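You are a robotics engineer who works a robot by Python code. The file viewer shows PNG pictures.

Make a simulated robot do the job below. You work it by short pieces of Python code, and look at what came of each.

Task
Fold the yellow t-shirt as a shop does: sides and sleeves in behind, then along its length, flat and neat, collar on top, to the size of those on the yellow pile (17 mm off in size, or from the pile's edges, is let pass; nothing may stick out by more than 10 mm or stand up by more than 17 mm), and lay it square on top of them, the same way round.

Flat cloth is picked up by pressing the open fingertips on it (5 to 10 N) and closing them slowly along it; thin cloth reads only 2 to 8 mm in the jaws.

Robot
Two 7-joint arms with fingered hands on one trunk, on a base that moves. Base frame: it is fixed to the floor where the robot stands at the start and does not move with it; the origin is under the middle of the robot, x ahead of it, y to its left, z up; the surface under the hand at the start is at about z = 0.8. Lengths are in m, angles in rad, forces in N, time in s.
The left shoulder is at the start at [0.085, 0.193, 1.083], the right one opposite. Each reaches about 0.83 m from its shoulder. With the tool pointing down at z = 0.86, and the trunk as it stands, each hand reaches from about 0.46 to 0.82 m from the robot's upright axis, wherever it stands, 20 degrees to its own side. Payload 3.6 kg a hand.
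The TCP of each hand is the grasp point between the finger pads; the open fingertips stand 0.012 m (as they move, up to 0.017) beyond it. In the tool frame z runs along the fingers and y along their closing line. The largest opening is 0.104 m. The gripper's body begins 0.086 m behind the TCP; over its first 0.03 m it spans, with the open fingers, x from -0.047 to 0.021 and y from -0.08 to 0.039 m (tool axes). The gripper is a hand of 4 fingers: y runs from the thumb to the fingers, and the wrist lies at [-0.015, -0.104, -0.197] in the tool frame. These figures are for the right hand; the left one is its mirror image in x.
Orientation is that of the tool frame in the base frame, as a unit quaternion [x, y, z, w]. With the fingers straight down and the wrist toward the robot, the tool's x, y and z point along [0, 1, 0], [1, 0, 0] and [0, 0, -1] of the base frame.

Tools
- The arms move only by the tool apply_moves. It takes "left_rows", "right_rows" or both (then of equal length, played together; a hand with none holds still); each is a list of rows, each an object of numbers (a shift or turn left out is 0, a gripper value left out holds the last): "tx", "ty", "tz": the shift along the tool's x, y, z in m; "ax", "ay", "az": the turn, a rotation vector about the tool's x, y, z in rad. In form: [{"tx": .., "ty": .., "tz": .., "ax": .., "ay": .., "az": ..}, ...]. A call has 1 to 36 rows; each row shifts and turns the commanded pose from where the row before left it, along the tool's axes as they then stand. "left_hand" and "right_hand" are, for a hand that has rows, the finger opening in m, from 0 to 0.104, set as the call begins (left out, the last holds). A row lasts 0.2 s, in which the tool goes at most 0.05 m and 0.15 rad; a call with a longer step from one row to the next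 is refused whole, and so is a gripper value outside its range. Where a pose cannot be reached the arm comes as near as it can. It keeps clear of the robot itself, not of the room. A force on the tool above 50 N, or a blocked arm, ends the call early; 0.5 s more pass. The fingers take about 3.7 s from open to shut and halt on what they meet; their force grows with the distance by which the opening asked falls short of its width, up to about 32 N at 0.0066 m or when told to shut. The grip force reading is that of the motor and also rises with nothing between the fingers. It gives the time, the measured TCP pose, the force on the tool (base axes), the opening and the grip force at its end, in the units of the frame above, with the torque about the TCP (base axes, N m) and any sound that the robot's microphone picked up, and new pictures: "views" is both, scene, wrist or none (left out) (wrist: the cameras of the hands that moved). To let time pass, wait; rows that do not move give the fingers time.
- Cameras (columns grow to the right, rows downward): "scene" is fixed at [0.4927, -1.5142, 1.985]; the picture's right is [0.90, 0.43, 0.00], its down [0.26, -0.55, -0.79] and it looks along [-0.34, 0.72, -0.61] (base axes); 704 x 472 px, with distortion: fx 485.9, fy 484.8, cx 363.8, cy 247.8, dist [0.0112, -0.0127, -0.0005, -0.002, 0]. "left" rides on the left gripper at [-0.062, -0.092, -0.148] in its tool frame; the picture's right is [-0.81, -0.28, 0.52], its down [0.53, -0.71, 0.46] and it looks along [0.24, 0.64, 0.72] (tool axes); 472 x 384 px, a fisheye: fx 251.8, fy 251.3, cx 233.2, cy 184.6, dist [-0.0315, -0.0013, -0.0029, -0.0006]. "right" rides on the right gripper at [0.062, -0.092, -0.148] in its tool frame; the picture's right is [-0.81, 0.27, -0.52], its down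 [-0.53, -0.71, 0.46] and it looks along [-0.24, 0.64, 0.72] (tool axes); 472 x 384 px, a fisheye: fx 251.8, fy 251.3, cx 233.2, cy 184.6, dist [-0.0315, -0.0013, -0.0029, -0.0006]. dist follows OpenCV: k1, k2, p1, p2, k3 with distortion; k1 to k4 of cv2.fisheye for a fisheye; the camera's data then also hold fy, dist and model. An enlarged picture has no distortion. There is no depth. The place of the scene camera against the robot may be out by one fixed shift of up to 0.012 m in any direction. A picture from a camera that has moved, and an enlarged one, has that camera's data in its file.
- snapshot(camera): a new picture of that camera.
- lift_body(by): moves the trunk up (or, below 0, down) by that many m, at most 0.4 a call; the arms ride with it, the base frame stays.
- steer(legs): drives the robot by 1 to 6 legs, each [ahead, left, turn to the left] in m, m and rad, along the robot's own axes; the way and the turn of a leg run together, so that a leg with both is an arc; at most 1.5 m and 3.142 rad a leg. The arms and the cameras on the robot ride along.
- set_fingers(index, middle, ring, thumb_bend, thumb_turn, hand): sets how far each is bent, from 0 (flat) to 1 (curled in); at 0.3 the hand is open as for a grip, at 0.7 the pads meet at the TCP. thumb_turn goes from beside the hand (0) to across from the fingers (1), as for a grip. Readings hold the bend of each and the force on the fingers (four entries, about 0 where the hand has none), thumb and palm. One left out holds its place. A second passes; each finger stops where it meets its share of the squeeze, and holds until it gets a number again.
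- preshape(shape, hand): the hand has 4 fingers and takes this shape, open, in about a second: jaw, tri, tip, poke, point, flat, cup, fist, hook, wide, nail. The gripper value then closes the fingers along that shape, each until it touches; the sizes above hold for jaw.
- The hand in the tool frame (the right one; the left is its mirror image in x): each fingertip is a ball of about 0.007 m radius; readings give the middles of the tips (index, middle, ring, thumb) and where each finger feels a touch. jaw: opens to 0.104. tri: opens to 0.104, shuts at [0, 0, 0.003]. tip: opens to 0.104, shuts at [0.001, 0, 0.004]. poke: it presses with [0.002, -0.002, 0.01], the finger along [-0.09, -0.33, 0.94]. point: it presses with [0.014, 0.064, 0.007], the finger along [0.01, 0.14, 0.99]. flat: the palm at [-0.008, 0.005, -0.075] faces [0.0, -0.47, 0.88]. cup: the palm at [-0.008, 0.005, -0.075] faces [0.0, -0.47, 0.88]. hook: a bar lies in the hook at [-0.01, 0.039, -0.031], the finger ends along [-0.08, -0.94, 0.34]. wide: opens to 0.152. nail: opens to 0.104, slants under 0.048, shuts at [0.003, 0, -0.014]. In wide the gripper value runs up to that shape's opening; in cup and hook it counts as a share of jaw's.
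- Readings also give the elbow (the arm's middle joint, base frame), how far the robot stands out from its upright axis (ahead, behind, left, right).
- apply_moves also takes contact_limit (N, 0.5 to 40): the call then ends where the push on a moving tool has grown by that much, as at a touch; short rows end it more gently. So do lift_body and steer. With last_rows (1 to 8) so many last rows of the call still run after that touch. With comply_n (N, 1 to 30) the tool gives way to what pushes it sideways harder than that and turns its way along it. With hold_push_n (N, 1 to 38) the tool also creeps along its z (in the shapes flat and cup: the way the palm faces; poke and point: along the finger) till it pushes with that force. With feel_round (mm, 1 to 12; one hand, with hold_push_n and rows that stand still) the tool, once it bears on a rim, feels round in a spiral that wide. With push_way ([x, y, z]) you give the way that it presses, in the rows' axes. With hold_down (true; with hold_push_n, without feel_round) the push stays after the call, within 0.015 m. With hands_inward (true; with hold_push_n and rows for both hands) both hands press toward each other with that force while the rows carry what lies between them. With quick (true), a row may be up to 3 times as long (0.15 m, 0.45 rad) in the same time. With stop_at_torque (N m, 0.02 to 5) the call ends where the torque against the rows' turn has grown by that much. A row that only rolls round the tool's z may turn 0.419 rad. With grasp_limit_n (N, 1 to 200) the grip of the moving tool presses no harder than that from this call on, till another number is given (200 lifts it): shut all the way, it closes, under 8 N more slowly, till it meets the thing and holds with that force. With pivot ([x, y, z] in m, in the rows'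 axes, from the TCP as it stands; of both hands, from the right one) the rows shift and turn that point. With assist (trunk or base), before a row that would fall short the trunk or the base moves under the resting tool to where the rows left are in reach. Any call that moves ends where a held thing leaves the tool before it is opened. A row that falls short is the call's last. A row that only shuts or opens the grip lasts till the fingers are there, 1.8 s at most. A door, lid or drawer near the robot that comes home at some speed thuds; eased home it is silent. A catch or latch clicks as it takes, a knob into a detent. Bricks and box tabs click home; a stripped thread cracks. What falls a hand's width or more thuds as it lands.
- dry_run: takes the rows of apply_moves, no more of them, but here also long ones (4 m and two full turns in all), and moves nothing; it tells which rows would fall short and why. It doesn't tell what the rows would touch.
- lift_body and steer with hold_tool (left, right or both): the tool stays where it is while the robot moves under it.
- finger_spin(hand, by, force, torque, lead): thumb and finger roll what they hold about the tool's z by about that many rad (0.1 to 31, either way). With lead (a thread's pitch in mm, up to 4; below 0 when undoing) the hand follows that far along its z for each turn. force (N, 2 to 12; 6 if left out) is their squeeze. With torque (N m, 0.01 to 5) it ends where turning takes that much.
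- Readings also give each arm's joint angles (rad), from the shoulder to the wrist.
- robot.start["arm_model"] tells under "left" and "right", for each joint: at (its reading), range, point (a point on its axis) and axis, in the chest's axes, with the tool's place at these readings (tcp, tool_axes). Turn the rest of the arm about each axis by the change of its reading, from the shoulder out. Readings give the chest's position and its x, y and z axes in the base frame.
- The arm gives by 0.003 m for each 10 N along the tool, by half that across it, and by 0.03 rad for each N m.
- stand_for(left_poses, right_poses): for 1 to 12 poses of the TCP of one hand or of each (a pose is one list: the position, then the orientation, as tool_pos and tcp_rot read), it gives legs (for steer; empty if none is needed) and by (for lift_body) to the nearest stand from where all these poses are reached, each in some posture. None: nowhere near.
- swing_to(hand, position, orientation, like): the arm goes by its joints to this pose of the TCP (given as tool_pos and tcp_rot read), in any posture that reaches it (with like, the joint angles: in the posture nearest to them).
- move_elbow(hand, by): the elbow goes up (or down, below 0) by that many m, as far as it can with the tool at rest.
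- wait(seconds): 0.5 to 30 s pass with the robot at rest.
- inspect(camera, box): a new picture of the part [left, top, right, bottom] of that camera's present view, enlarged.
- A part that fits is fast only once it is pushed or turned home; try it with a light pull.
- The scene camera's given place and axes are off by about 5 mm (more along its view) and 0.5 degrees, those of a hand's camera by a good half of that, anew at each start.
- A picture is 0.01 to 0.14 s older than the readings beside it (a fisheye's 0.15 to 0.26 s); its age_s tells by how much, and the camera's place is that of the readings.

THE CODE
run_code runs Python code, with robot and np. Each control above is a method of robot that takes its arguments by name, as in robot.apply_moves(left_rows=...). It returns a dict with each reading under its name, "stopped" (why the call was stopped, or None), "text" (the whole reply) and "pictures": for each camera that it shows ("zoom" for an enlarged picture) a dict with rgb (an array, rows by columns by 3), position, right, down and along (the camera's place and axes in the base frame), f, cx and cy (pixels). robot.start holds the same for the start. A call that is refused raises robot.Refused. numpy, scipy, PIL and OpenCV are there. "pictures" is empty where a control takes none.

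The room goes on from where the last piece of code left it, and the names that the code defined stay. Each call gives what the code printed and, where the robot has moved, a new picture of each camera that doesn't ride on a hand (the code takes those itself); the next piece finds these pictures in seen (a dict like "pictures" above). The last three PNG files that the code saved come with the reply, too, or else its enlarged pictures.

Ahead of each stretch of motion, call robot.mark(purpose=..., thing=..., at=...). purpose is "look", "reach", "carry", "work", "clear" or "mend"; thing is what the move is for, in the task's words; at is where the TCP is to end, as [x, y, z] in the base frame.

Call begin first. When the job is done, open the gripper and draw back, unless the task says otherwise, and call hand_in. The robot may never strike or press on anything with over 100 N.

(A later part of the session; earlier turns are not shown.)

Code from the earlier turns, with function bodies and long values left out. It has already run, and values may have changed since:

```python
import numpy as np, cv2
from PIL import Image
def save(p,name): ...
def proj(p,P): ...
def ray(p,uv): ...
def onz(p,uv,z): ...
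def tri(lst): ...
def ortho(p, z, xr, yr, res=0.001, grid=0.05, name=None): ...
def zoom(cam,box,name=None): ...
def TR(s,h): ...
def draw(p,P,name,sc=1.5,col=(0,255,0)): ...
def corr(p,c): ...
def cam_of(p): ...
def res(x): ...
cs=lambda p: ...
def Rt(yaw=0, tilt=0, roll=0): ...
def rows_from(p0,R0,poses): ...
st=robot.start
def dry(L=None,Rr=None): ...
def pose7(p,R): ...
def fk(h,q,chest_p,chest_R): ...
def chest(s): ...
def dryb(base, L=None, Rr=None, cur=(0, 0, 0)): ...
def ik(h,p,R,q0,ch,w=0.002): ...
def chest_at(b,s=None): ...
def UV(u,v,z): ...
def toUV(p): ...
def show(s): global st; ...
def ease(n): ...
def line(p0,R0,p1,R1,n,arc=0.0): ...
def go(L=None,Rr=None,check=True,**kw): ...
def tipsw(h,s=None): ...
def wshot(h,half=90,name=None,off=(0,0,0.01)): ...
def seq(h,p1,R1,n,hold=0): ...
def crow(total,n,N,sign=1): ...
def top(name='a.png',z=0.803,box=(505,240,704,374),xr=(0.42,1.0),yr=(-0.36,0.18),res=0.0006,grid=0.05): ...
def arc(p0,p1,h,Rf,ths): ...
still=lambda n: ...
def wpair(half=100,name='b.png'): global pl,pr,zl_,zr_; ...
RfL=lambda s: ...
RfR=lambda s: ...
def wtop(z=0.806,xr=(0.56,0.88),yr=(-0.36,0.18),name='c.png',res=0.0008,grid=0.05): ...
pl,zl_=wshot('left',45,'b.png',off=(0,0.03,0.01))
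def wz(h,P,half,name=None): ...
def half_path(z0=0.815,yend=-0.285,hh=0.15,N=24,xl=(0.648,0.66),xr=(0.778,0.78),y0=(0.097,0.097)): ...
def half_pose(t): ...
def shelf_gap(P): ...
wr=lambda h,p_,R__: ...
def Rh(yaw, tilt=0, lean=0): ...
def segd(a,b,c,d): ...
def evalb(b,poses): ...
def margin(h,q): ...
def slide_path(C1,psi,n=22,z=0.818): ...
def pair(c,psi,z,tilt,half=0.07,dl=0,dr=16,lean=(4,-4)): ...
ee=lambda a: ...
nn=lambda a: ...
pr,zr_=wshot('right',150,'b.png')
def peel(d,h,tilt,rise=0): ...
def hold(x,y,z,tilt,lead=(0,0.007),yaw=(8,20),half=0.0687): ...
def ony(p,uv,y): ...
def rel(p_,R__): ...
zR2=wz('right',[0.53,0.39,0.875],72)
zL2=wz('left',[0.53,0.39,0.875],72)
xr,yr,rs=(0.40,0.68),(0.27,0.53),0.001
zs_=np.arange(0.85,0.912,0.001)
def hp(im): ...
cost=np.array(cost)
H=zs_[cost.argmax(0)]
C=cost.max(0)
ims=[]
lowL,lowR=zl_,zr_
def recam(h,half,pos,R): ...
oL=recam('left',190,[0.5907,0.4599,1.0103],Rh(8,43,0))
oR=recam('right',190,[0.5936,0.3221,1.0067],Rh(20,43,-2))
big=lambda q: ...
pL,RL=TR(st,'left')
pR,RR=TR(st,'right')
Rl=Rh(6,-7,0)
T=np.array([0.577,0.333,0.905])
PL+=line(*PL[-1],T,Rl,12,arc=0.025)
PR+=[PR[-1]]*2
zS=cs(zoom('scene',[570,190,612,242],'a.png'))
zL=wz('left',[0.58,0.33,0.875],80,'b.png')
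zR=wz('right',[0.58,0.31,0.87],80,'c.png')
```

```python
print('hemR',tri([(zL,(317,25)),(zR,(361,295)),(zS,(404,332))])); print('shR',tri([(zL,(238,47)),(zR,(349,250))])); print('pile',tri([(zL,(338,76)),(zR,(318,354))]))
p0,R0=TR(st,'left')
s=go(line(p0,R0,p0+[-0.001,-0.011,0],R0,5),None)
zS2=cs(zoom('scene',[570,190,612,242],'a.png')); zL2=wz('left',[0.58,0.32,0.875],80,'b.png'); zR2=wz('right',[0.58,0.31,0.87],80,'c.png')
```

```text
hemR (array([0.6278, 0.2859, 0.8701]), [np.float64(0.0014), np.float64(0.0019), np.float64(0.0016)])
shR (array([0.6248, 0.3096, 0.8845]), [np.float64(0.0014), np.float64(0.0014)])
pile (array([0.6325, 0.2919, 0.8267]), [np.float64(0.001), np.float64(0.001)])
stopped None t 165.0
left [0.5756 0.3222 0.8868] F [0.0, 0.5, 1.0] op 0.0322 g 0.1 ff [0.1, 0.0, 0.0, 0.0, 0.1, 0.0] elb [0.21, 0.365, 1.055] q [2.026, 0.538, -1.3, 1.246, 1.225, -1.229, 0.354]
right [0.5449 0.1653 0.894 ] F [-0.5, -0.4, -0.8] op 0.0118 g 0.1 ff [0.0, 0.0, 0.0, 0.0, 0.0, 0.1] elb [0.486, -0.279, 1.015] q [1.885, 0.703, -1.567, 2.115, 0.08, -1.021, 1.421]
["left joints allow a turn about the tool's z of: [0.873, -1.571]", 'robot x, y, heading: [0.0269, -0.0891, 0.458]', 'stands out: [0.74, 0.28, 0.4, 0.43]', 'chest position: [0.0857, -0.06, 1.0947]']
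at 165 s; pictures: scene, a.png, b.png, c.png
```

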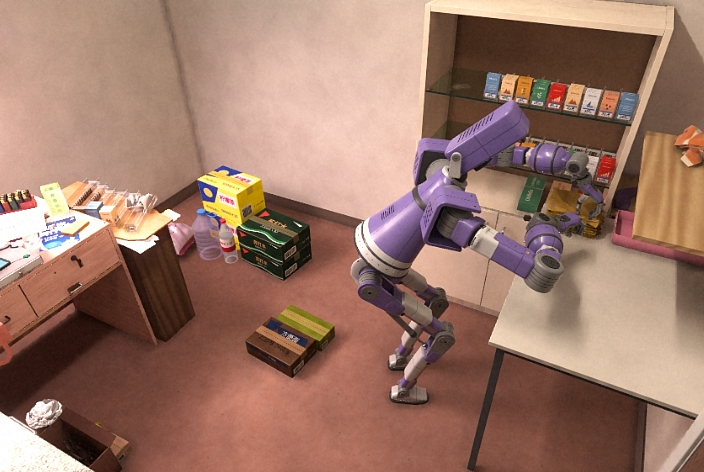

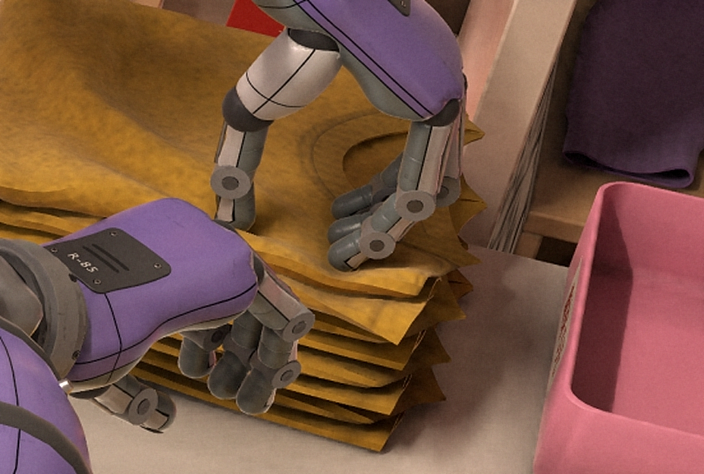

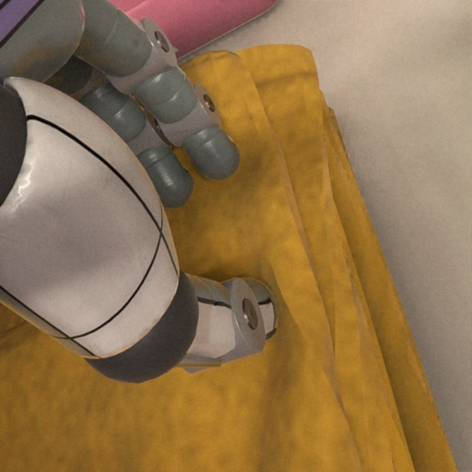

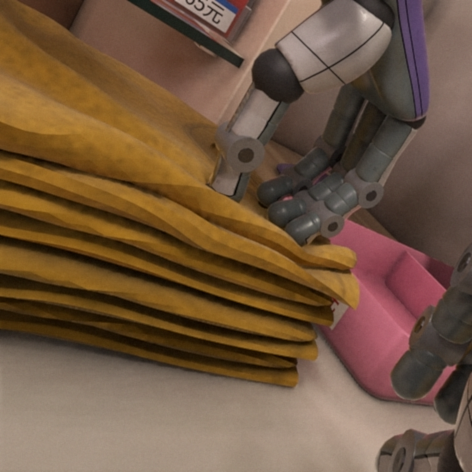

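```python
print('hemR',tri([(zL2,(311,50)),(zR2,(357,307)),(zS2,(397,345))])); print('shR',tri([(zL2,(236,53)),(zR2,(355,258))]))
print('collar L tip',onz(zS,(485,124),0.873),onz(zS2,(484,136),0.873))
print('hem edge',[onz(zL2,uv,0.868)[:2] for uv in [(311,50),(322,130),(345,230),(375,340),(410,465)]])
print('top edge',[onz(zL2,uv,0.882)[:2] for uv in [(240,58),(275,150),(305,260),(335,390),(350,465)]])
zF=wz('left',[0.54,0.36,0.875],150,'a.png')
```

```text
hemR (array([0.6259, 0.2819, 0.8647]), [np.float64(0.0009), np.float64(0.0018), np.float64(0.0012)])
shR (array([0.6238, 0.301 , 0.8845]), [np.float64(0.0018), np.float64(0.0018)])
collar L tip [0.6454 0.469  0.873 ] [0.6458 0.458  0.873 ]
hem edge [array([0.6241, 0.2805]), array([0.5963, 0.2869]), array([0.5649, 0.2913]), array([0.5351, 0.2943]), array([0.5065, 0.2969])]
top edge [array([0.6248, 0.3001]), array([0.5901, 0.2991]), array([0.5572, 0.3011]), array([0.5255, 0.3044]), array([0.5099, 0.3066])]
at 165 s; pictures: a.png
```

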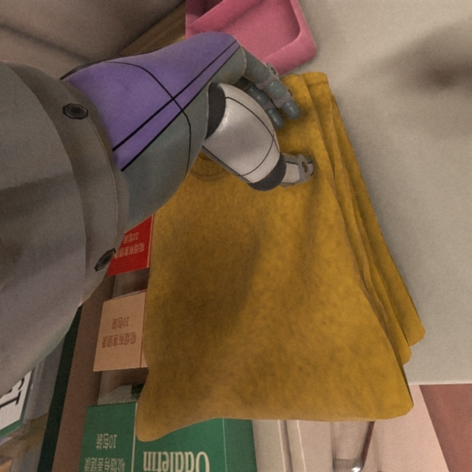

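```python
Rp=Rh(76,40,0); idx=np.array([0.0051,0.0226,0.0045])
tcp_for=lambda tip:np.array(tip)-Rp@idx
a=tcp_for([0.606,0.262,0.868]); b=tcp_for([0.607,0.286,0.868])
pL,RL=TR(st,'left');pR,RR=TR(st,'right')
PR=line(pR,RR,a,Rp,8)+line(a,Rp,b,Rp,7)
PL=line(pL,RL,pL+[0,0,0.0035],RL,8); PL+=[PL[-1]]*7
print(a,b); print(dry(PL,PR+[])['text'])
print(dry([PL[-1]]*2,[(b,Rp),(b+[0,0.009,0],Rp)])['text'])
robot.mark(purpose='mend',thing='hem corner of the yellow t-shirt that sticks out',at=list(b))
s=go(PL,PR,right_hand=0.03)
print(tipsw('right'))
zL2=wz('left',[0.58,0.32,0.875],80,'b.png'); zR2=wz('right',[0.58,0.31,0.87],80,'c.png')
```

```text
[0.6061 0.2412 0.8569] [0.6071 0.2652 0.8569]
every row is in reach
left fingertips at the last pose, as now bent (base frame): [[0.599, 0.319, 0.883], [0.597, 0.336, 0.883], [0.596, 0.352, 0.887], [0.552, 0.32, 0.89]]
right fingertips at the last pose, as now bent (base frame): [[0.604, 0.279, 0.862], [0.621, 0.274, 0.862], [0.636, 0.269, 0.866], [0.605, 0.256, 0.845]]
every row is in reach
left fingertips at the last pose, as now bent (base frame): [[0.599, 0.319, 0.883], [0.597, 0.336, 0.883], [0.596, 0.352, 0.887], [0.552, 0.32, 0.89]]
right fingertips at the last pose, as now bent (base frame): [[0.604, 0.288, 0.862], [0.621, 0.284, 0.862], [0.636, 0.278, 0.866], [0.605, 0.266, 0.846]]
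stopped None t 168.3
left [0.5756 0.3223 0.8901] F [-0.4, -0.1, 0.1] op 0.0322 g 0.0 ff [0.1, 0.0, 0.0, 0.1, 0.0, 0.1] elb [0.21, 0.365, 1.056] q [2.032, 0.538, -1.297, 1.244, 1.229, -1.236, 0.353]
right [0.607  0.2647 0.8564] F [-0.2, -0.5, -0.3] op 0.0296 g 0.1 ff [0.1, 0.1, 0.0, 0.0, 0.0, 0.1] elb [0.489, -0.208, 1.008] q [1.899, 0.476, -1.628, 1.368, 0.099, -0.047, 1.29]
["left joints allow a turn about the tool's z of: [0.873, -1.571]", "right joints allow a turn about the tool's z of: [2.094, -1.396]", 'robot x, y, heading: [0.0269, -0.0891, 0.458]', 'stands out: [0.74, 0.28, 0.4, 0.38]', 'chest position: [0.0857, -0.06, 1.0947]']
[[0.6064 0.2855 0.8677]
 [0.6217 0.2812 0.867 ]
 [0.6373 0.2754 0.871 ]
 [0.6041 0.2484 0.8395]]
at 168 s; pictures: scene, b.png, c.png
```

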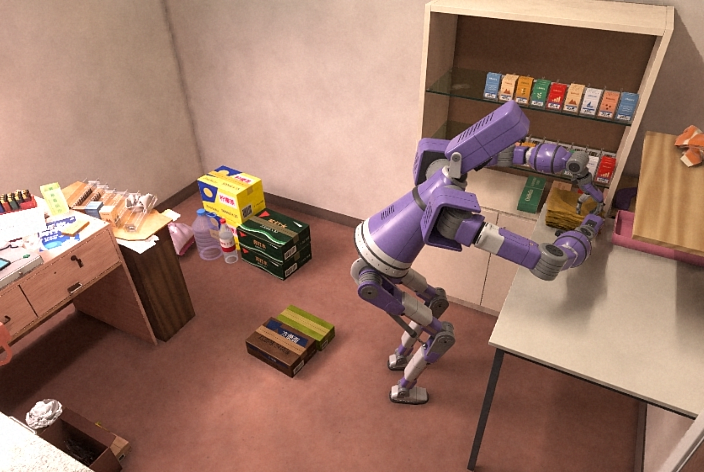

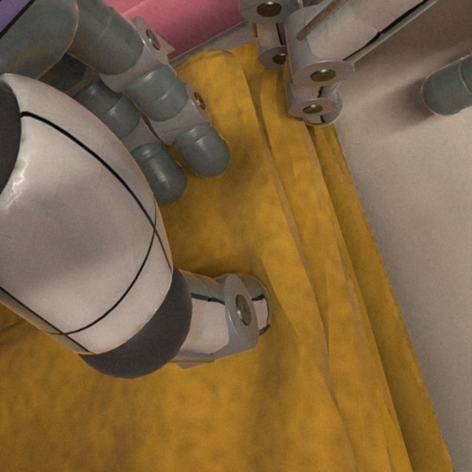

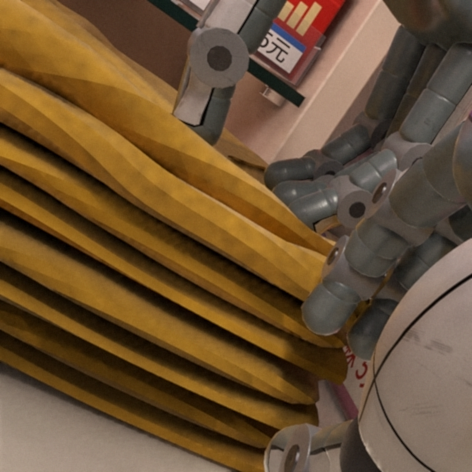

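```python
pR,RR=TR(st,'right')
c=pR+[0.0,0.0105,0.0]
s=go(None,line(pR,RR,c,RR,4)+[(c,RR)]+line(c,RR,c+[-0.01,-0.045,0.012],Rh(70,34,0),5))
zL2=wz('left',[0.58,0.32,0.875],80,'b.png'); zR2=wz('right',[0.58,0.31,0.87],90,'c.png')
```

```text
stopped None t 170.8
left [0.5756 0.3223 0.8901] F [-0.4, 0.1, -0.1] op 0.0322 g 0.1 ff [0.0, 0.0, 0.1, 0.0, 0.1, 0.0] elb [0.21, 0.365, 1.056] q [2.033, 0.538, -1.295, 1.246, 1.229, -1.237, 0.353]
right [0.5972 0.2305 0.8684] F [0.0, -0.3, -0.6] op 0.0296 g 0.0 ff [0.1, 0.1, 0.1, 0.0, 0.0, 0.1] elb [0.497, -0.234, 1.052] q [2.068, 0.569, -1.794, 1.602, 0.182, -0.283, 1.389]
["right joints allow a turn about the tool's z of: [2.094, -2.094]", 'robot x, y, heading: [0.0269, -0.0891, 0.458]', 'stands out: [0.74, 0.28, 0.4, 0.41]', 'chest position: [0.0858, -0.0599, 1.0941]']
at 171 s; pictures: scene, b.png, c.png
```

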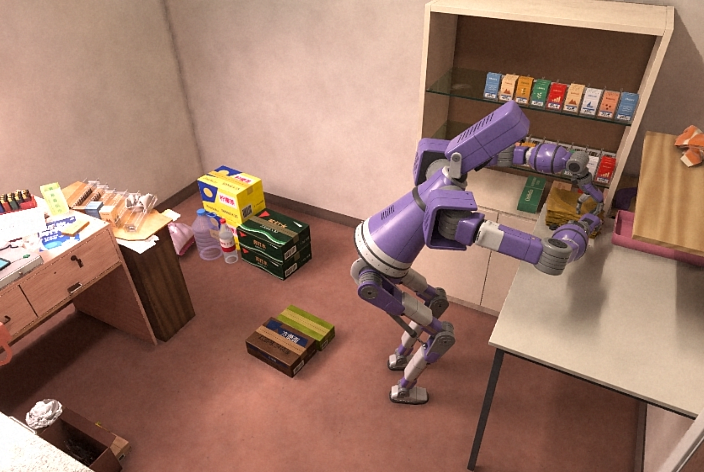

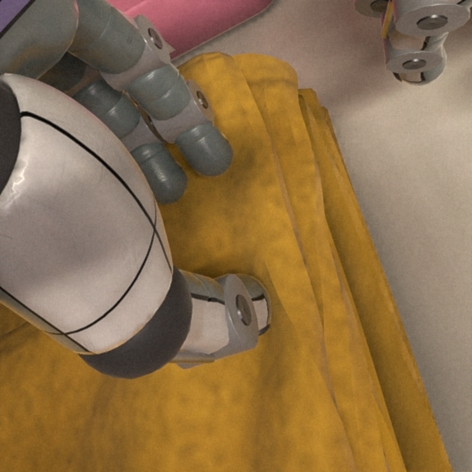

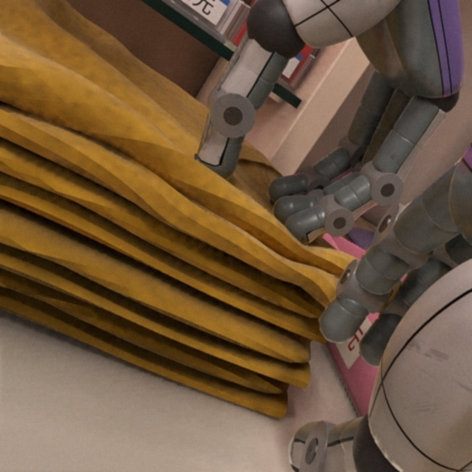

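```python
print(zL2['position'])
for z in (0.862,0.868): print('hem edge',z,[onz(zL2,uv,z)[:2] for uv in [(296,72),(303,120),(320,180),(345,270),(375,370),(400,465)]])
print('top edge',[onz(zL2,uv,0.882)[:2] for uv in [(234,57),(268,140),(300,250),(325,370)]])
print('pile edge',[onz(zL2,uv,0.832)[:2] for uv in [(314,90),(330,135),(370,245),(415,360),(455,465)]])
zS2=cs(zoom('scene',[570,190,612,242],'a.png'))
zB=wz('left',[0.61,0.295,0.865],35,'b.png')
```

```text
[0.5085 0.2524 1.0489]
hem edge 0.862 [array([0.6224, 0.2879]), array([0.6047, 0.2917]), array([0.5833, 0.2935]), array([0.555 , 0.2961]), array([0.5277, 0.298 ]), array([0.5055, 0.3004])]
hem edge 0.868 [array([0.6187, 0.2868]), array([0.6017, 0.2904]), array([0.5809, 0.2922]), array([0.5535, 0.2947]), array([0.5271, 0.2965]), array([0.5056, 0.2988])]
top edge [array([0.6261, 0.3012]), array([0.5935, 0.2995]), array([0.5594, 0.3011]), array([0.5293, 0.305 ])]
pile edge [array([0.6298, 0.2897]), array([0.6098, 0.2906]), array([0.5671, 0.2921]), array([0.5298, 0.2925]), array([0.5013, 0.2931])]
at 171 s; pictures: a.png, b.png
```

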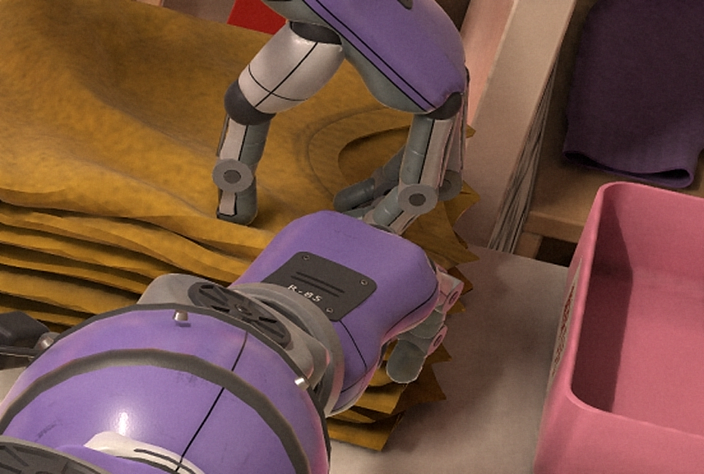

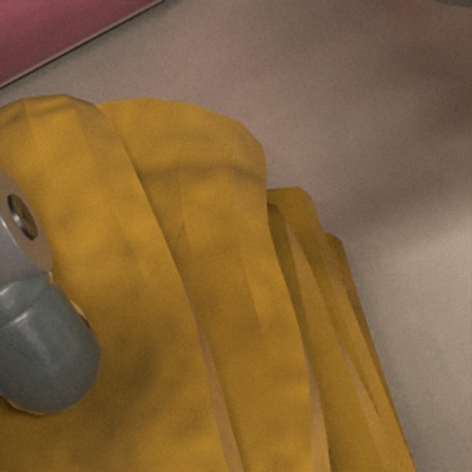

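```python
print('left edge now',[onz(zF,uv,0.88)[:2] for uv in [(157,210),(149,280),(147,360),(137,425)]])
pL,RL=TR(st,'left')
robot.mark(purpose='mend',thing='upper half of the yellow t-shirt, askew on the pile',at=[0.562,0.368,0.886])
d0=pL+[0,0,-0.003]; d1=d0+[0,-0.0055,0]; up=d1+[0,0,0.016]; h1=np.array([0.556,0.369,0.903])
PL=[(d0,RL)]+line(d0,RL,d1,RL,3)+[(d1,RL),(d1+[0,0,0.008],RL),(up,RL)]+line(up,RL,h1,Rh(6,-10,0),4,arc=0.003)
s=go(PL,None)
s=go(line(*TR(st,'left'),[0.556,0.369,0.878],Rh(6,-10,0),6),None,contact_limit=0.6)
print(tipsw('left'))
zL2=wz('left',[0.58,0.32,0.875],90,'b.png'); zR2=wz('right',[0.58,0.31,0.87],90,'c.png')
```

```text
left edge now [array([0.5647, 0.4916]), array([0.5083, 0.4969]), array([0.4579, 0.4929]), array([0.426 , 0.4995])]
stopped None t 173.5
left [0.5561 0.3691 0.9028] F [-0.1, -0.3, -0.2] op 0.0326 g 0.0 ff [0.0, 0.0, 0.1, 0.0, 0.0, 0.1] elb [0.201, 0.373, 1.063] q [2.054, 0.574, -1.255, 1.148, 1.288, -1.307, 0.195]
right [0.5973 0.2303 0.8685] F [-0.2, -0.3, -0.6] op 0.0296 g 0.1 ff [0.0, 0.1, 0.1, 0.1, 0.1, 0.1] elb [0.497, -0.234, 1.052] q [2.068, 0.569, -1.794, 1.602, 0.183, -0.279, 1.388]
["left joints allow a turn about the tool's z of: [0.698, -1.571]", 'robot x, y, heading: [0.0269, -0.0891, 0.458]', 'stands out: [0.75, 0.28, 0.41, 0.41]', 'chest position: [0.0859, -0.06, 1.0941]']
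stopped stopped in row 6 (left hand): the force on the tool changed by as much as was asked; the commanded pose now lies on the row's line, as far along as the tool got t 175.2
left [0.5559 0.369  0.8869] F [-0.1, -0.4, 0.3] op 0.0329 g 0.0 ff [0.0, 0.1, 0.0, 0.1, 0.1, 0.1] elb [0.2, 0.373, 1.059] q [2.035, 0.579, -1.283, 1.152, 1.292, -1.269, 0.199]
right [0.5971 0.2304 0.8685] F [-0.2, -0.3, -0.5] op 0.0296 g 0.0 ff [0.1, 0.0, 0.0, 0.0, 0.0, 0.0] elb [0.497, -0.234, 1.052] q [2.066, 0.569, -1.794, 1.6, 0.182, -0.279, 1.388]
["left joints allow a turn about the tool's z of: [0.698, -1.571]", 'robot x, y, heading: [0.0269, -0.0891, 0.458]', 'stands out: [0.75, 0.28, 0.41, 0.41]', 'chest position: [0.0856, -0.06, 1.0948]', "stopped in row 6 (left hand): the force on the tool changed by as much as was asked; the commanded pose now lies on the row's line, as far along as the tool got"]
[[0.5786 0.365  0.8795]
 [0.5769 0.382  0.8786]
 [0.576  0.3982 0.8826]
 [0.532  0.3661 0.8879]]
at 175 s; pictures: scene, b.png, c.png
```

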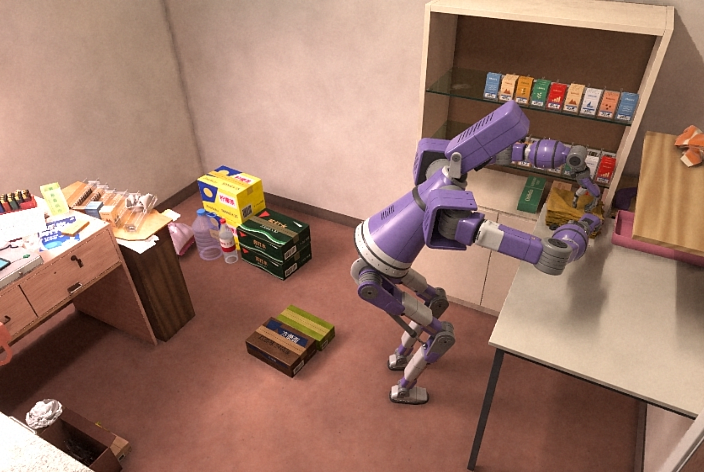

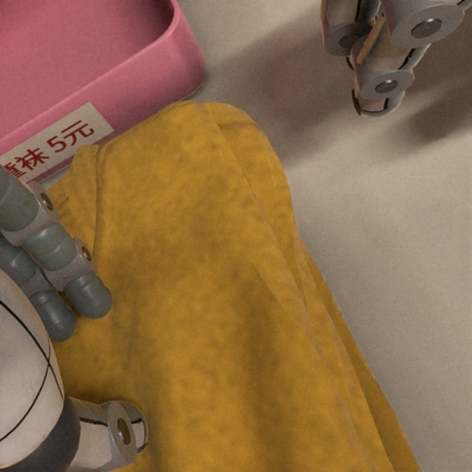

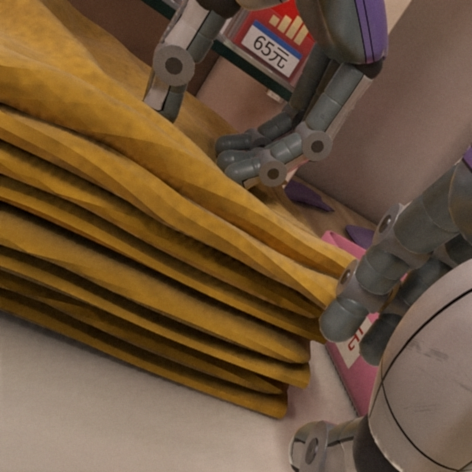

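```python
print('hem edge',[onz(zL2,uv,0.865)[:2] for uv in [(250,118),(285,180),(298,235)]])
print('top edge',[onz(zL2,uv,0.88)[:2] for uv in [(200,103),(245,185),(290,280)]])
Rp=Rh(78,46,0)
a=tcp_for([0.594,0.270,0.866]); b=tcp_for([0.595,0.309,0.8665])
print(a,b)
robot.mark(purpose='mend',thing='hem corner of the yellow t-shirt that sticks out',at=list(b))
s=go(None,line(*TR(st,'right'),a,Rp,4)+line(a,Rp,b,Rp,9))
print(tipsw('right'))
zL2=wz('left',[0.58,0.32,0.875],90,'b.png'); zR2=wz('right',[0.58,0.31,0.87],90,'c.png')
```

```text
hem edge [array([0.623 , 0.2873]), array([0.5924, 0.2876]), array([0.5714, 0.2928])]
top edge [array([0.6297, 0.3008]), array([0.5899, 0.3003]), array([0.5533, 0.3017])]
[0.5951 0.2504 0.8529] [0.5961 0.2894 0.8534]
stopped None t 178.5
left [0.556  0.3691 0.8872] F [-0.6, 0.5, 0.3] op 0.0326 g 0.1 ff [0.0, 0.0, 0.0, 0.0, 0.0, 0.0] elb [0.2, 0.373, 1.059] q [2.037, 0.579, -1.283, 1.15, 1.292, -1.269, 0.199]
right [0.5969 0.2885 0.8541] F [0.2, -1.9, 0.2] op 0.0303 g 0.0 ff [1.6, 0.1, 0.0, 0.1, 0.0, 0.0] elb [0.473, -0.194, 0.964] q [1.73, 0.407, -1.421, 1.286, -0.094, 0.037, 1.295]
["right joints allow a turn about the tool's z of: [3.316, -1.222]", 'robot x, y, heading: [0.0269, -0.0891, 0.458]', 'stands out: [0.75, 0.28, 0.41, 0.36]', 'chest position: [0.0857, -0.0602, 1.0948]']
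[[0.5943 0.3071 0.8667]
 [0.6108 0.3042 0.8667]
 [0.6265 0.2985 0.8704]
 [0.5949 0.274  0.8355]]
at 180 s; pictures: scene, b.png, c.png
```

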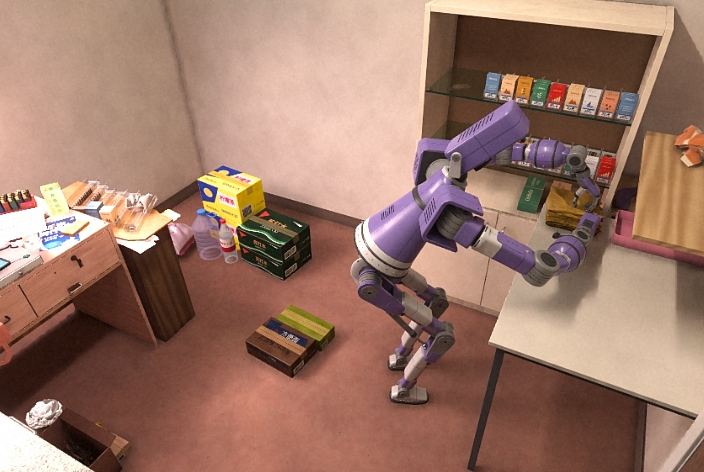

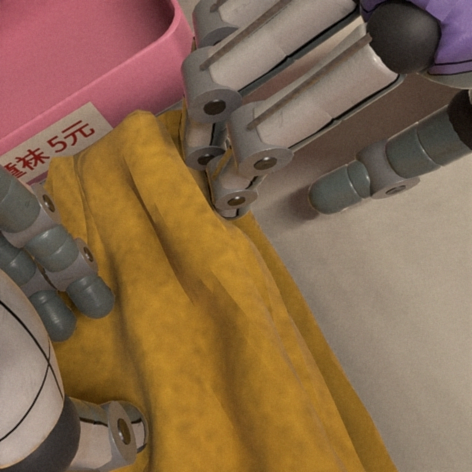

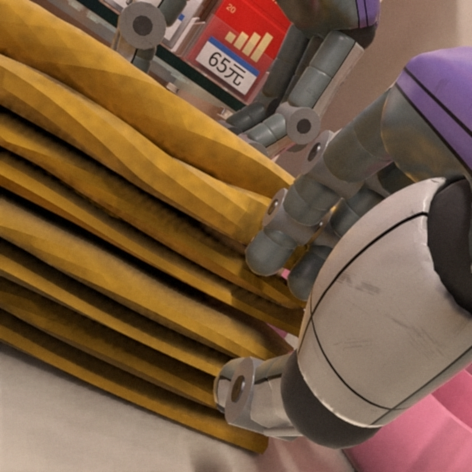

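```python
robot.mark(purpose='clear',thing='folded yellow t-shirt on the pile',at=[0.56,0.20,0.93])
pR,RR=TR(st,'right'); c=pR+[-0.004,-0.035,0.004]
s=go(None,line(pR,RR,c,RR,5)+line(c,RR,[0.56,0.20,0.90],Rh(60,30,0),5))
zL2=wz('left',[0.58,0.32,0.875],90,'b.png'); zR2=wz('right',[0.57,0.31,0.87],100,'c.png')
```

```text
stopped None t 182.7
left [0.5561 0.369  0.887 ] F [-0.3, 0.4, 0.3] op 0.0337 g 0.1 ff [0.0, 0.0, 0.1, 0.0, 0.1, 0.0] elb [0.2, 0.373, 1.059] q [2.035, 0.578, -1.283, 1.15, 1.292, -1.269, 0.199]
right [0.5591 0.1999 0.8993] F [-0.3, -0.3, -0.4] op 0.0296 g 0.1 ff [0.0, 0.1, 0.0, 0.0, 0.0, 0.0] elb [0.497, -0.255, 1.07] q [2.126, 0.637, -1.747, 1.916, 0.328, -0.702, 1.358]
["right joints allow a turn about the tool's z of: [2.443, -4.189]", 'robot x, y, heading: [0.0269, -0.0891, 0.458]', 'stands out: [0.75, 0.28, 0.41, 0.42]', 'chest position: [0.0858, -0.0601, 1.095]']
at 183 s; pictures: scene, b.png, c.png
```

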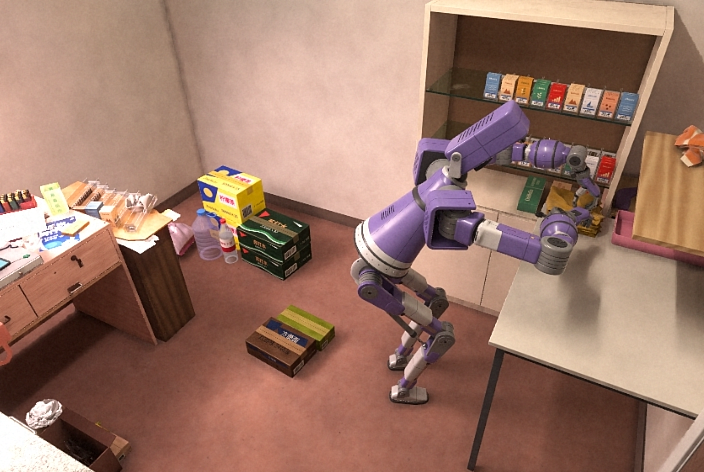

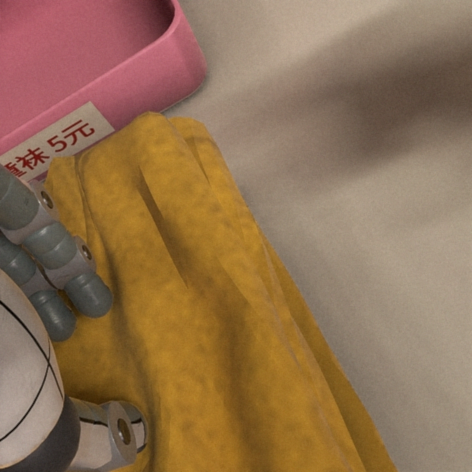

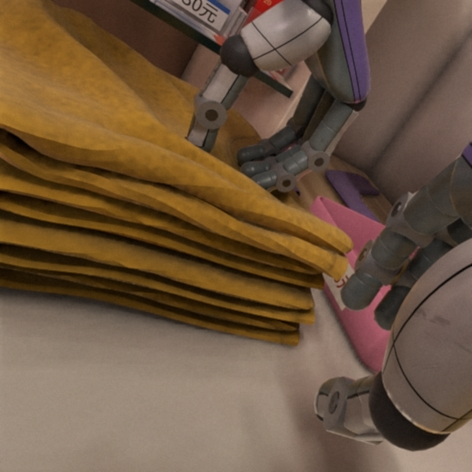

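```python
print('hem corner',tri([(zL2,(203,125)),(zR2,(341,281))])); print('sh',tri([(zL2,(160,115)),(zR2,(352,247))]))
print('hem edge',[onz(zL2,uv,0.867)[:2] for uv in [(205,127),(230,175),(262,235),(290,310)]])
print('top edge',[onz(zL2,uv,0.884)[:2] for uv in [(165,118),(205,180),(240,245)]])
pL,RL=TR(st,'left')
robot.mark(purpose='clear',thing='folded yellow t-shirt on the pile',at=[0.50,0.40,0.95])
s=go([(pL+[0,0,0.008],RL),(pL+[0,0,0.02],RL)]+line(pL+[0,0,0.02],RL,[0.50,0.42,0.96],Rh(8,5,0),6),None)
zL2=wz('left',[0.54,0.37,0.875],115,'b.png'); zR2=wz('right',[0.55,0.35,0.88],110,'c.png'); zS2=cs(zoom('scene',[540,180,615,245],'a.png'))
```

```text
hem corner (array([0.6317, 0.3045, 0.8623]), [np.float64(0.0013), np.float64(0.0013)])
sh (array([0.6311, 0.316 , 0.8831]), [np.float64(0.0009), np.float64(0.0009)])
hem edge [array([0.6285, 0.3035]), array([0.6039, 0.3035]), array([0.5765, 0.3032]), array([0.5485, 0.3062])]
top edge [array([0.6289, 0.3144]), array([0.5969, 0.3112]), array([0.5694, 0.3102])]
stopped None t 184.7
left [0.4997 0.4198 0.9592] F [0.0, -0.2, -0.3] op 0.0318 g 0.0 ff [0.0, 0.0, 0.1, 0.1, 0.1, 0.0] elb [0.101, 0.422, 1.065] q [2.005, 0.927, -1.145, 1.534, 1.279, -1.166, 0.265]
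right [0.559  0.2004 0.8996] F [-0.2, -0.2, -0.5] op 0.0296 g 0.1 ff [0.0, 0.1, 0.1, 0.1, 0.1, 0.1] elb [0.497, -0.255, 1.071] q [2.126, 0.637, -1.747, 1.915, 0.328, -0.7, 1.356]
["left joints allow a turn about the tool's z of: [1.222, -2.443]", 'robot x, y, heading: [0.0269, -0.0891, 0.458]', 'stands out: [0.71, 0.28, 0.5, 0.42]', 'chest position: [0.0856, -0.0601, 1.095]']
at 185 s; pictures: scene, b.png, c.png, a.png
```

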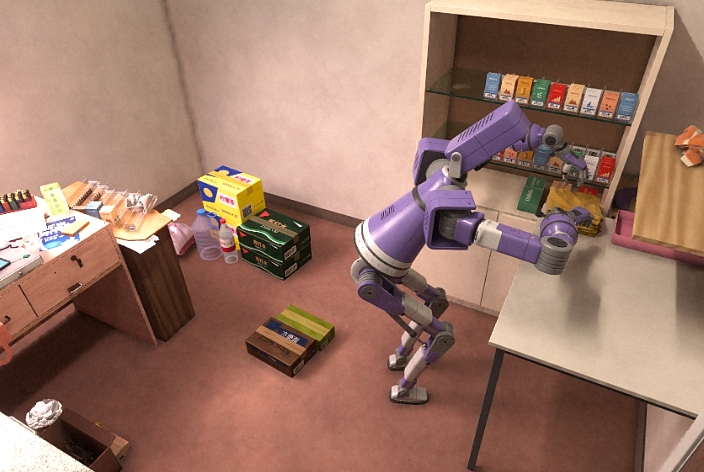

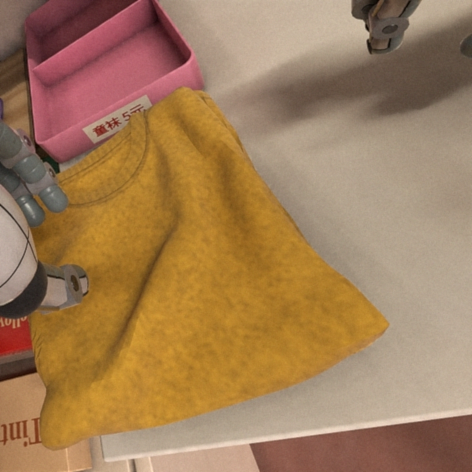

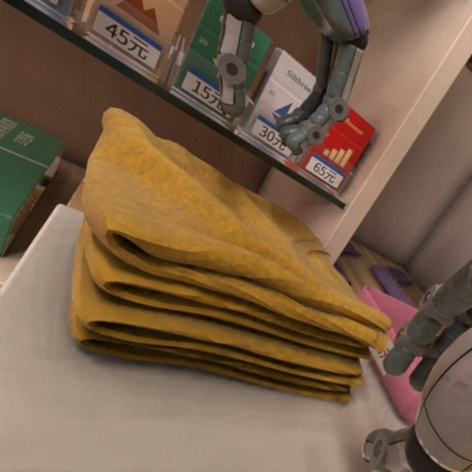

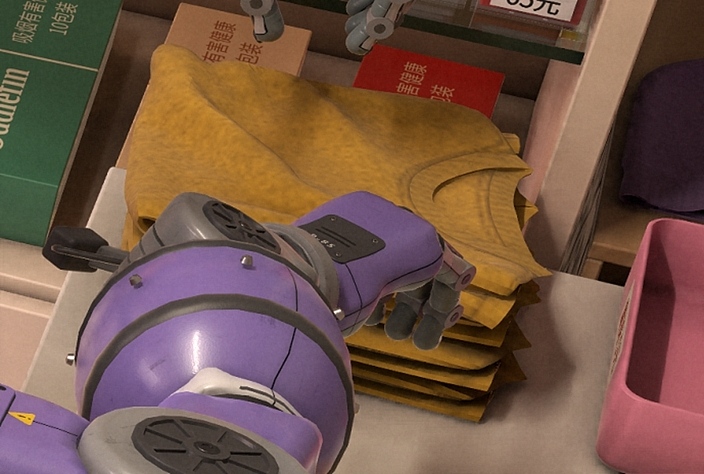

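```python
print('foldL',tri([(zL2,(48,445)),(zR2,(108,110)),(zS2,(160,47))]))
print('foldR',tri([(zL2,(388,325)),(zR2,(106,233))]))
print('colL',onz(zS2,(532,171),0.872),'colR',onz(zS2,(551,273),0.872), tri([(zL2,(140,110)),(zS2,(551,273))]))
def hmap(A,B,xr=(0.40,0.68),yr=(0.27,0.53),rs=0.001,thr=0.4,sg=6):
    zs_=np.arange(0.855,0.925,0.001); cost=[]
    for z in zs_:
        a=hp(ortho(A,z,xr,yr,res=rs,grid=0)); b=hp(ortho(B,z,xr,yr,res=rs,grid=0))
        G=lambda x:cv2.GaussianBlur(x,(0,0),sg)
        cost.append(G(a*b)/np.sqrt(G(a*a)*G(b*b)+1e-6))
    cost=np.array(cost); H=zs_[cost.argmax(0)]; C=cost.max(0)
    print('      y:',' '.join('%4.0f'%(1000*(yr[1]-j*rs)) for j in range(40,240,15)))
    for i in range(30,260,15): print('x %.3f '%(xr[1]-i*rs),' '.join(('%4.0f'%(1000*H[i,j]) if C[i,j]>thr else '   .') for j in range(40,240,15)))
    return H,C
zL3=wz('left',[0.53,0.38,0.885],95)
H,C=hmap(zL3,zS2)
ortho(zL2,0.888,(0.40,0.68),(0.26,0.53),res=0.0005,grid=0.02,name='a.png');
```

```text
foldL (array([0.4167, 0.4793, 0.893 ]), [np.float64(0.0006), np.float64(0.0026), np.float64(0.0026)])
foldR (array([0.4349, 0.3002, 0.8831]), [np.float64(0.0013), np.float64(0.0013)])
colL [0.6326 0.4662 0.872 ] colR [0.6508 0.3599 0.872 ] (array([0.6501, 0.3596, 0.8711]), [np.float64(0.0011), np.float64(0.0011)])
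      y:  490  475  460  445  430  415  400  385  370  355  340  325  310  295
x 0.650     .    .    .  885  886    .  925  879  890  890    .  869    .    .
x 0.635     .    .    .    .  863    .  899  898  909  908    .    .  898  896
x 0.620     .  876  879  879  878  876  871  890  910  876  868  868  882    .
x 0.605     .  913    .    .  872  871  870  876  865    .    .    .  882    .
x 0.590     .    .  868  860  911    .    .  876    .    .    .    .    .    .
x 0.575   905    .    .  875    .    .  877    .    .    .    .    .    .    .
x 0.560     .  878  878  878  878  879  878    .  893    .  865    .    .    .
x 0.545   885    .  880    .  885  882  881    .  920  897  912  896    .    .
x 0.530   883    .  888  889  882  882  880  881  891  893    .  885    .  919
x 0.515   910  911    .  883  882  881    .  891  891  893    .    .    .  918
x 0.500     .    .    .  917  883    .    .  895  894  888  891  894  877    .
x 0.485   888    .    .    .    .    .  895  895  895  868    .    .    .  915
x 0.470     .    .  892  905    .  898  897    .  891  886    .    .    .  914
x 0.455     .    .  893  894  899  899  900  882  883  885  894    .    .    .
x 0.440     .    .    .    .  900  903    .  881  883  885  887    .  883    .
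x 0.425     .    .    .    .    .    .  913  898  883  880  879  856  855    .
at 185 s; pictures: a.png
```

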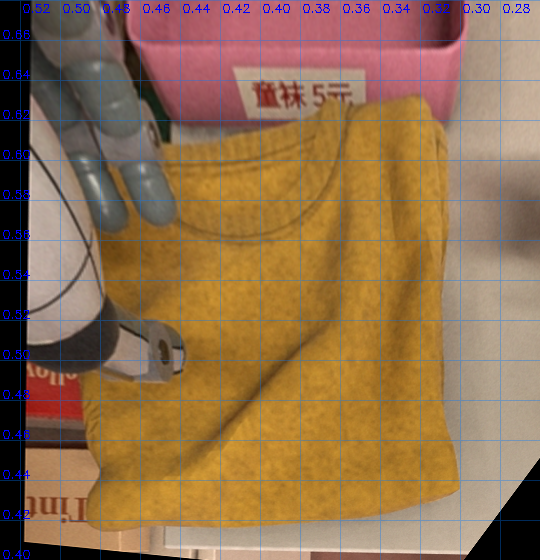

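```python
robot.mark(purpose='mend',thing='left side of the yellow t-shirt, too near on the pile',at=[0.568,0.449,0.886])
Rl=Rh(10,-5,0); T=np.array([0.547,0.452,0.903])
s=go(line(*TR(st,'left'),T,Rl,6),None)
s=go(line(*TR(st,'left'),[0.547,0.452,0.874],Rl,6),None,contact_limit=0.9)
print(tipsw('left'))
p0,R0=TR(st,'left')
s=go(line(p0,R0,p0+[0.019,-0.003,-0.001],R0,7),None)
zL2=wz('left',[0.53,0.39,0.875],125,'b.png'); zR2=wz('right',[0.55,0.35,0.88],110,'c.png'); zS2=cs(zoom('scene',[540,180,615,245],'a.png'))
```

```text
stopped None t 186.4
left [0.5471 0.4521 0.9033] F [-0.4, -0.1, -0.2] op 0.0318 g 0.0 ff [0.1, 0.0, 0.1, 0.1, 0.0, 0.1] elb [0.18, 0.387, 1.063] q [2.035, 0.651, -1.216, 1.011, 1.316, -1.194, 0.051]
right [0.5589 0.2006 0.8997] F [-0.4, -0.1, -0.6] op 0.0296 g 0.1 ff [0.1, 0.0, 0.0, 0.0, 0.0, 0.0] elb [0.497, -0.255, 1.071] q [2.124, 0.635, -1.747, 1.915, 0.326, -0.7, 1.358]
["left joints allow a turn about the tool's z of: [0.524, -1.571]", 'robot x, y, heading: [0.0269, -0.0891, 0.458]', 'stands out: [0.77, 0.28, 0.43, 0.42]', 'chest position: [0.0855, -0.0601, 1.0955]']
stopped stopped in row 6 (left hand): the force on the tool changed by as much as was asked; the commanded pose now lies on the row's line, as far along as the tool got t 188.1
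left [0.5473 0.4525 0.885 ] F [-0.3, -0.1, 0.7] op 0.0318 g 0.0 ff [0.0, 0.1, 0.1, 0.0, 0.0, 0.1] elb [0.18, 0.386, 1.054] q [2.0, 0.651, -1.215, 1.014, 1.3, -1.164, 0.042]
right [0.559  0.2004 0.8996] F [-0.3, -0.3, -0.7] op 0.0296 g 0.0 ff [0.0, 0.1, 0.0, 0.1, 0.0, 0.1] elb [0.497, -0.255, 1.071] q [2.124, 0.637, -1.747, 1.913, 0.326, -0.7, 1.358]
["left joints allow a turn about the tool's z of: [0.524, -1.571]", 'robot x, y, heading: [0.0269, -0.0891, 0.458]', 'stands out: [0.77, 0.28, 0.43, 0.42]', 'chest position: [0.0855, -0.0601, 1.0955]', "stopped in row 6 (left hand): the force on the tool changed by as much as was asked; the commanded pose now lies on the row's line, as far along as the tool got"]
[[0.5708 0.4496 0.8792]
 [0.568  0.467  0.8787]
 [0.5656 0.4831 0.8828]
 [0.5236 0.448  0.8839]]
stopped None t 189.7
left [0.566  0.4495 0.884 ] F [-0.8, -0.3, 0.3] op 0.0318 g 0.0 ff [0.0, 0.0, 0.0, 0.0, 0.1, 0.0] elb [0.201, 0.372, 1.056] q [2.016, 0.571, -1.211, 0.894, 1.297, -1.154, 0.0]
right [0.559  0.2005 0.8997] F [-0.4, -0.1, -0.7] op 0.0296 g 0.0 ff [0.0, 0.0, 0.1, 0.0, 0.0, 0.0] elb [0.497, -0.255, 1.071] q [2.124, 0.637, -1.747, 1.915, 0.326, -0.7, 1.358]
["left joints allow a turn about the tool's z of: [0.349, -1.396]", 'robot x, y, heading: [0.0269, -0.0891, 0.458]', 'stands out: [0.79, 0.28, 0.41, 0.42]', 'chest position: [0.0855, -0.0601, 1.0955]']
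at 190 s; pictures: scene, b.png, c.png, a.png
```

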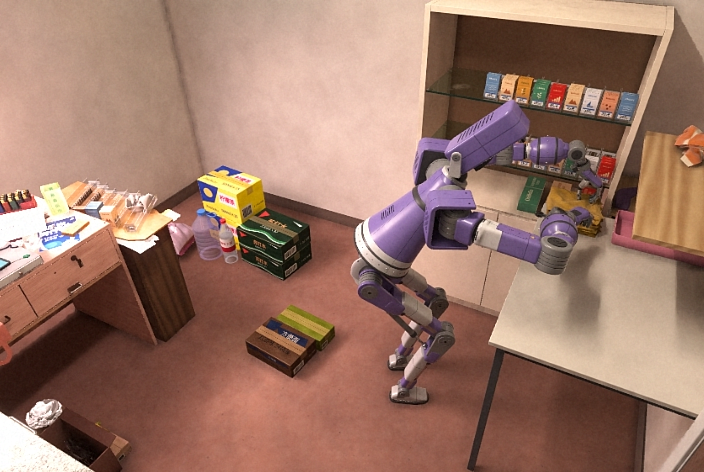

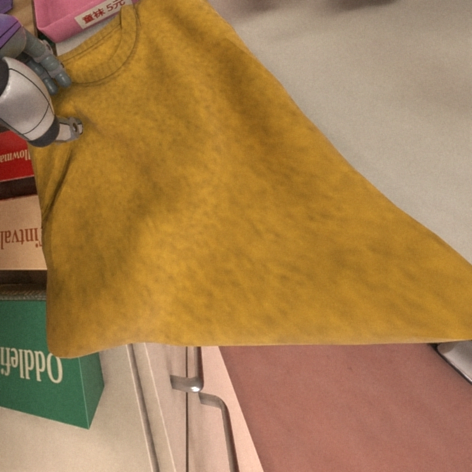

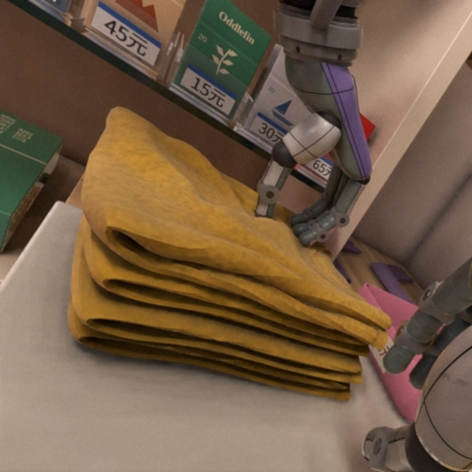

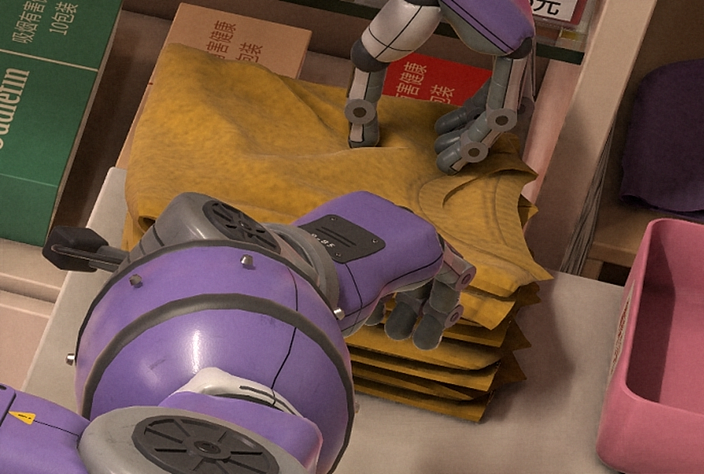

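```python
p0,R0=TR(st,'left'); Rl=Rh(8,18,0)
robot.mark(purpose='mend',thing='left shoulder of the yellow t-shirt, too near on the pile',at=[0.615,0.455,0.885])
s=go([(p0+[0.001,0,0.008],R0),(p0+[0.004,0,0.02],R0)]+line(p0+[0.004,0,0.02],R0,[0.605,0.452,0.93],Rl,6,arc=0.005),None,left_hand=0.004)
print(tipsw('left'))
zL2=wz('left',[0.58,0.43,0.875],90,'b.png'); zR2=wz('right',[0.55,0.35,0.88],110,'c.png'); zS2=cs(zoom('scene',[540,180,615,245],'a.png'))
```

```text
stopped None t 192.0
left [0.6046 0.4517 0.9298] F [-0.5, -0.1, -0.1] op 0.0044 g 0.0 ff [0.1, 0.0, 0.0, 0.0, 0.1, 0.0] elb [0.163, 0.393, 1.036] q [1.915, 0.7, -1.101, 1.145, 1.201, -0.813, 0.084]
right [0.5591 0.2005 0.8996] F [-0.3, -0.3, -0.8] op 0.0296 g 0.1 ff [0.0, 0.1, 0.1, 0.1, 0.1, 0.0] elb [0.497, -0.255, 1.071] q [2.124, 0.637, -1.747, 1.913, 0.326, -0.7, 1.358]
["left joints allow a turn about the tool's z of: [0.698, -1.745]", 'robot x, y, heading: [0.0269, -0.0891, 0.458]', 'stands out: [0.8, 0.28, 0.45, 0.42]', 'chest position: [0.0856, -0.0601, 1.0955]']
[[0.6147 0.4467 0.9288]
 [0.6131 0.4639 0.9288]
 [0.6101 0.4796 0.933 ]
 [0.5957 0.4506 0.9248]]
at 192 s; pictures: scene, b.png, c.png, a.png
```

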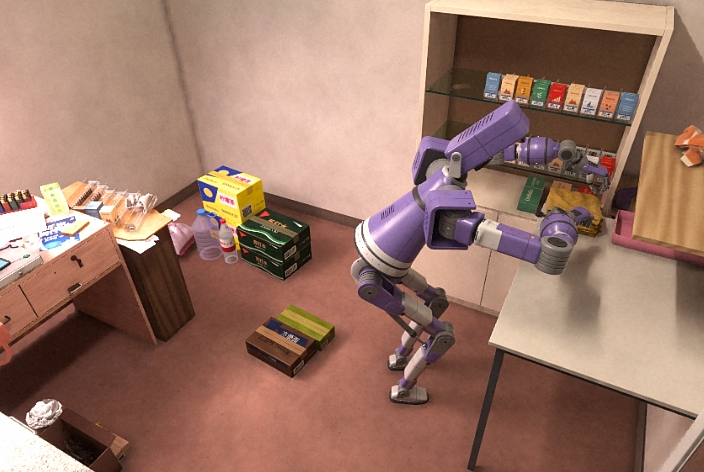

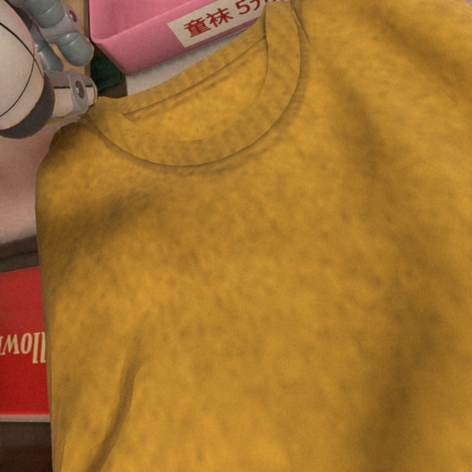

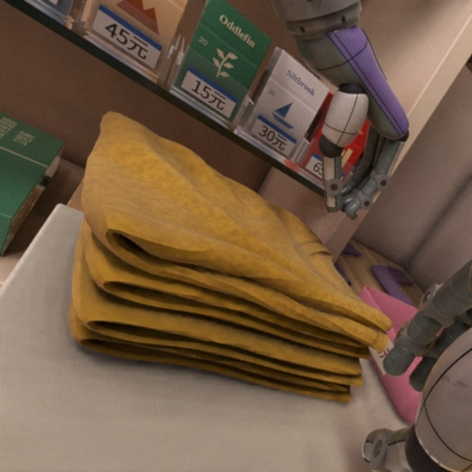

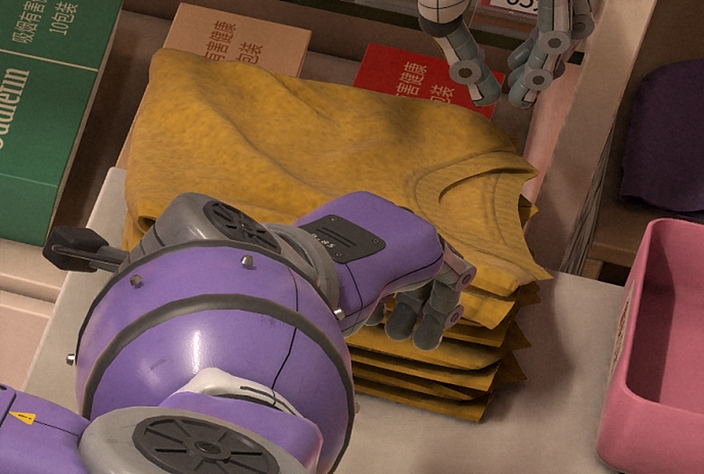

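```python
ims=[]
for q in (wz('left',[0.54,0.42,0.875],130),zS2):
    ortho(q,0.876,(0.40,0.68),(0.26,0.53),res=0.0005,grid=0.02,name='_.bmp'); ims.append(np.array(Image.open('_.bmp')))
Image.fromarray(np.hstack(ims)).save('a.png')
print('foldL',tri([(zR2,(106,113)),(zS2,(159,49))]))
H,C=hmap(zL2,zS2,thr=0.5)
```

```text
foldL (array([0.4158, 0.4922, 0.8861]), [np.float64(0.0024), np.float64(0.0024)])
      y:  490  475  460  445  430  415  400  385  370  355  340  325  310  295
x 0.650     .    .    .  872    .    .    .  856    .    .  871    .    .    .
x 0.635     .    .    .    .  908    .  882  873    .    .  871  862  859    .
x 0.620   868  862    .    .    .    .  881  872  876  877    .    .    .    .
x 0.605   878  861  860    .  871  871  871    .  921  922    .    .    .    .
x 0.590   880  875  874  858  924  924    .  876  922  922  922    .    .    .
x 0.575     .  880    .  874    .    .    .    .    .    .    .    .    .    .
x 0.560   873  881  887  887    .  903    .    .    .    .  889  889    .    .
x 0.545   905  889  888  896    .    .  882    .    .  888  889  889    .    .
x 0.530     .  893  887  885    .    .  882    .    .    .    .    .    .    .
x 0.515     .  892    .  887    .  883  882    .    .  898    .    .    .    .
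x 0.500     .    .    .    .    .    .    .    .    .    .    .    .    .    .
x 0.485     .    .    .    .    .    .    .    .    .    .    .    .    .    .
x 0.470     .    .    .    .    .    .    .    .    .    .    .    .    .    .
x 0.455     .    .    .    .    .    .    .    .    .    .    .    .    .    .
x 0.440     .    .    .    .    .    .    .    .    .    .    .    .    .    .
x 0.425     .    .    .    .    .    .    .    .    .    .    .    .    .    .
at 192 s; pictures: a.png
```

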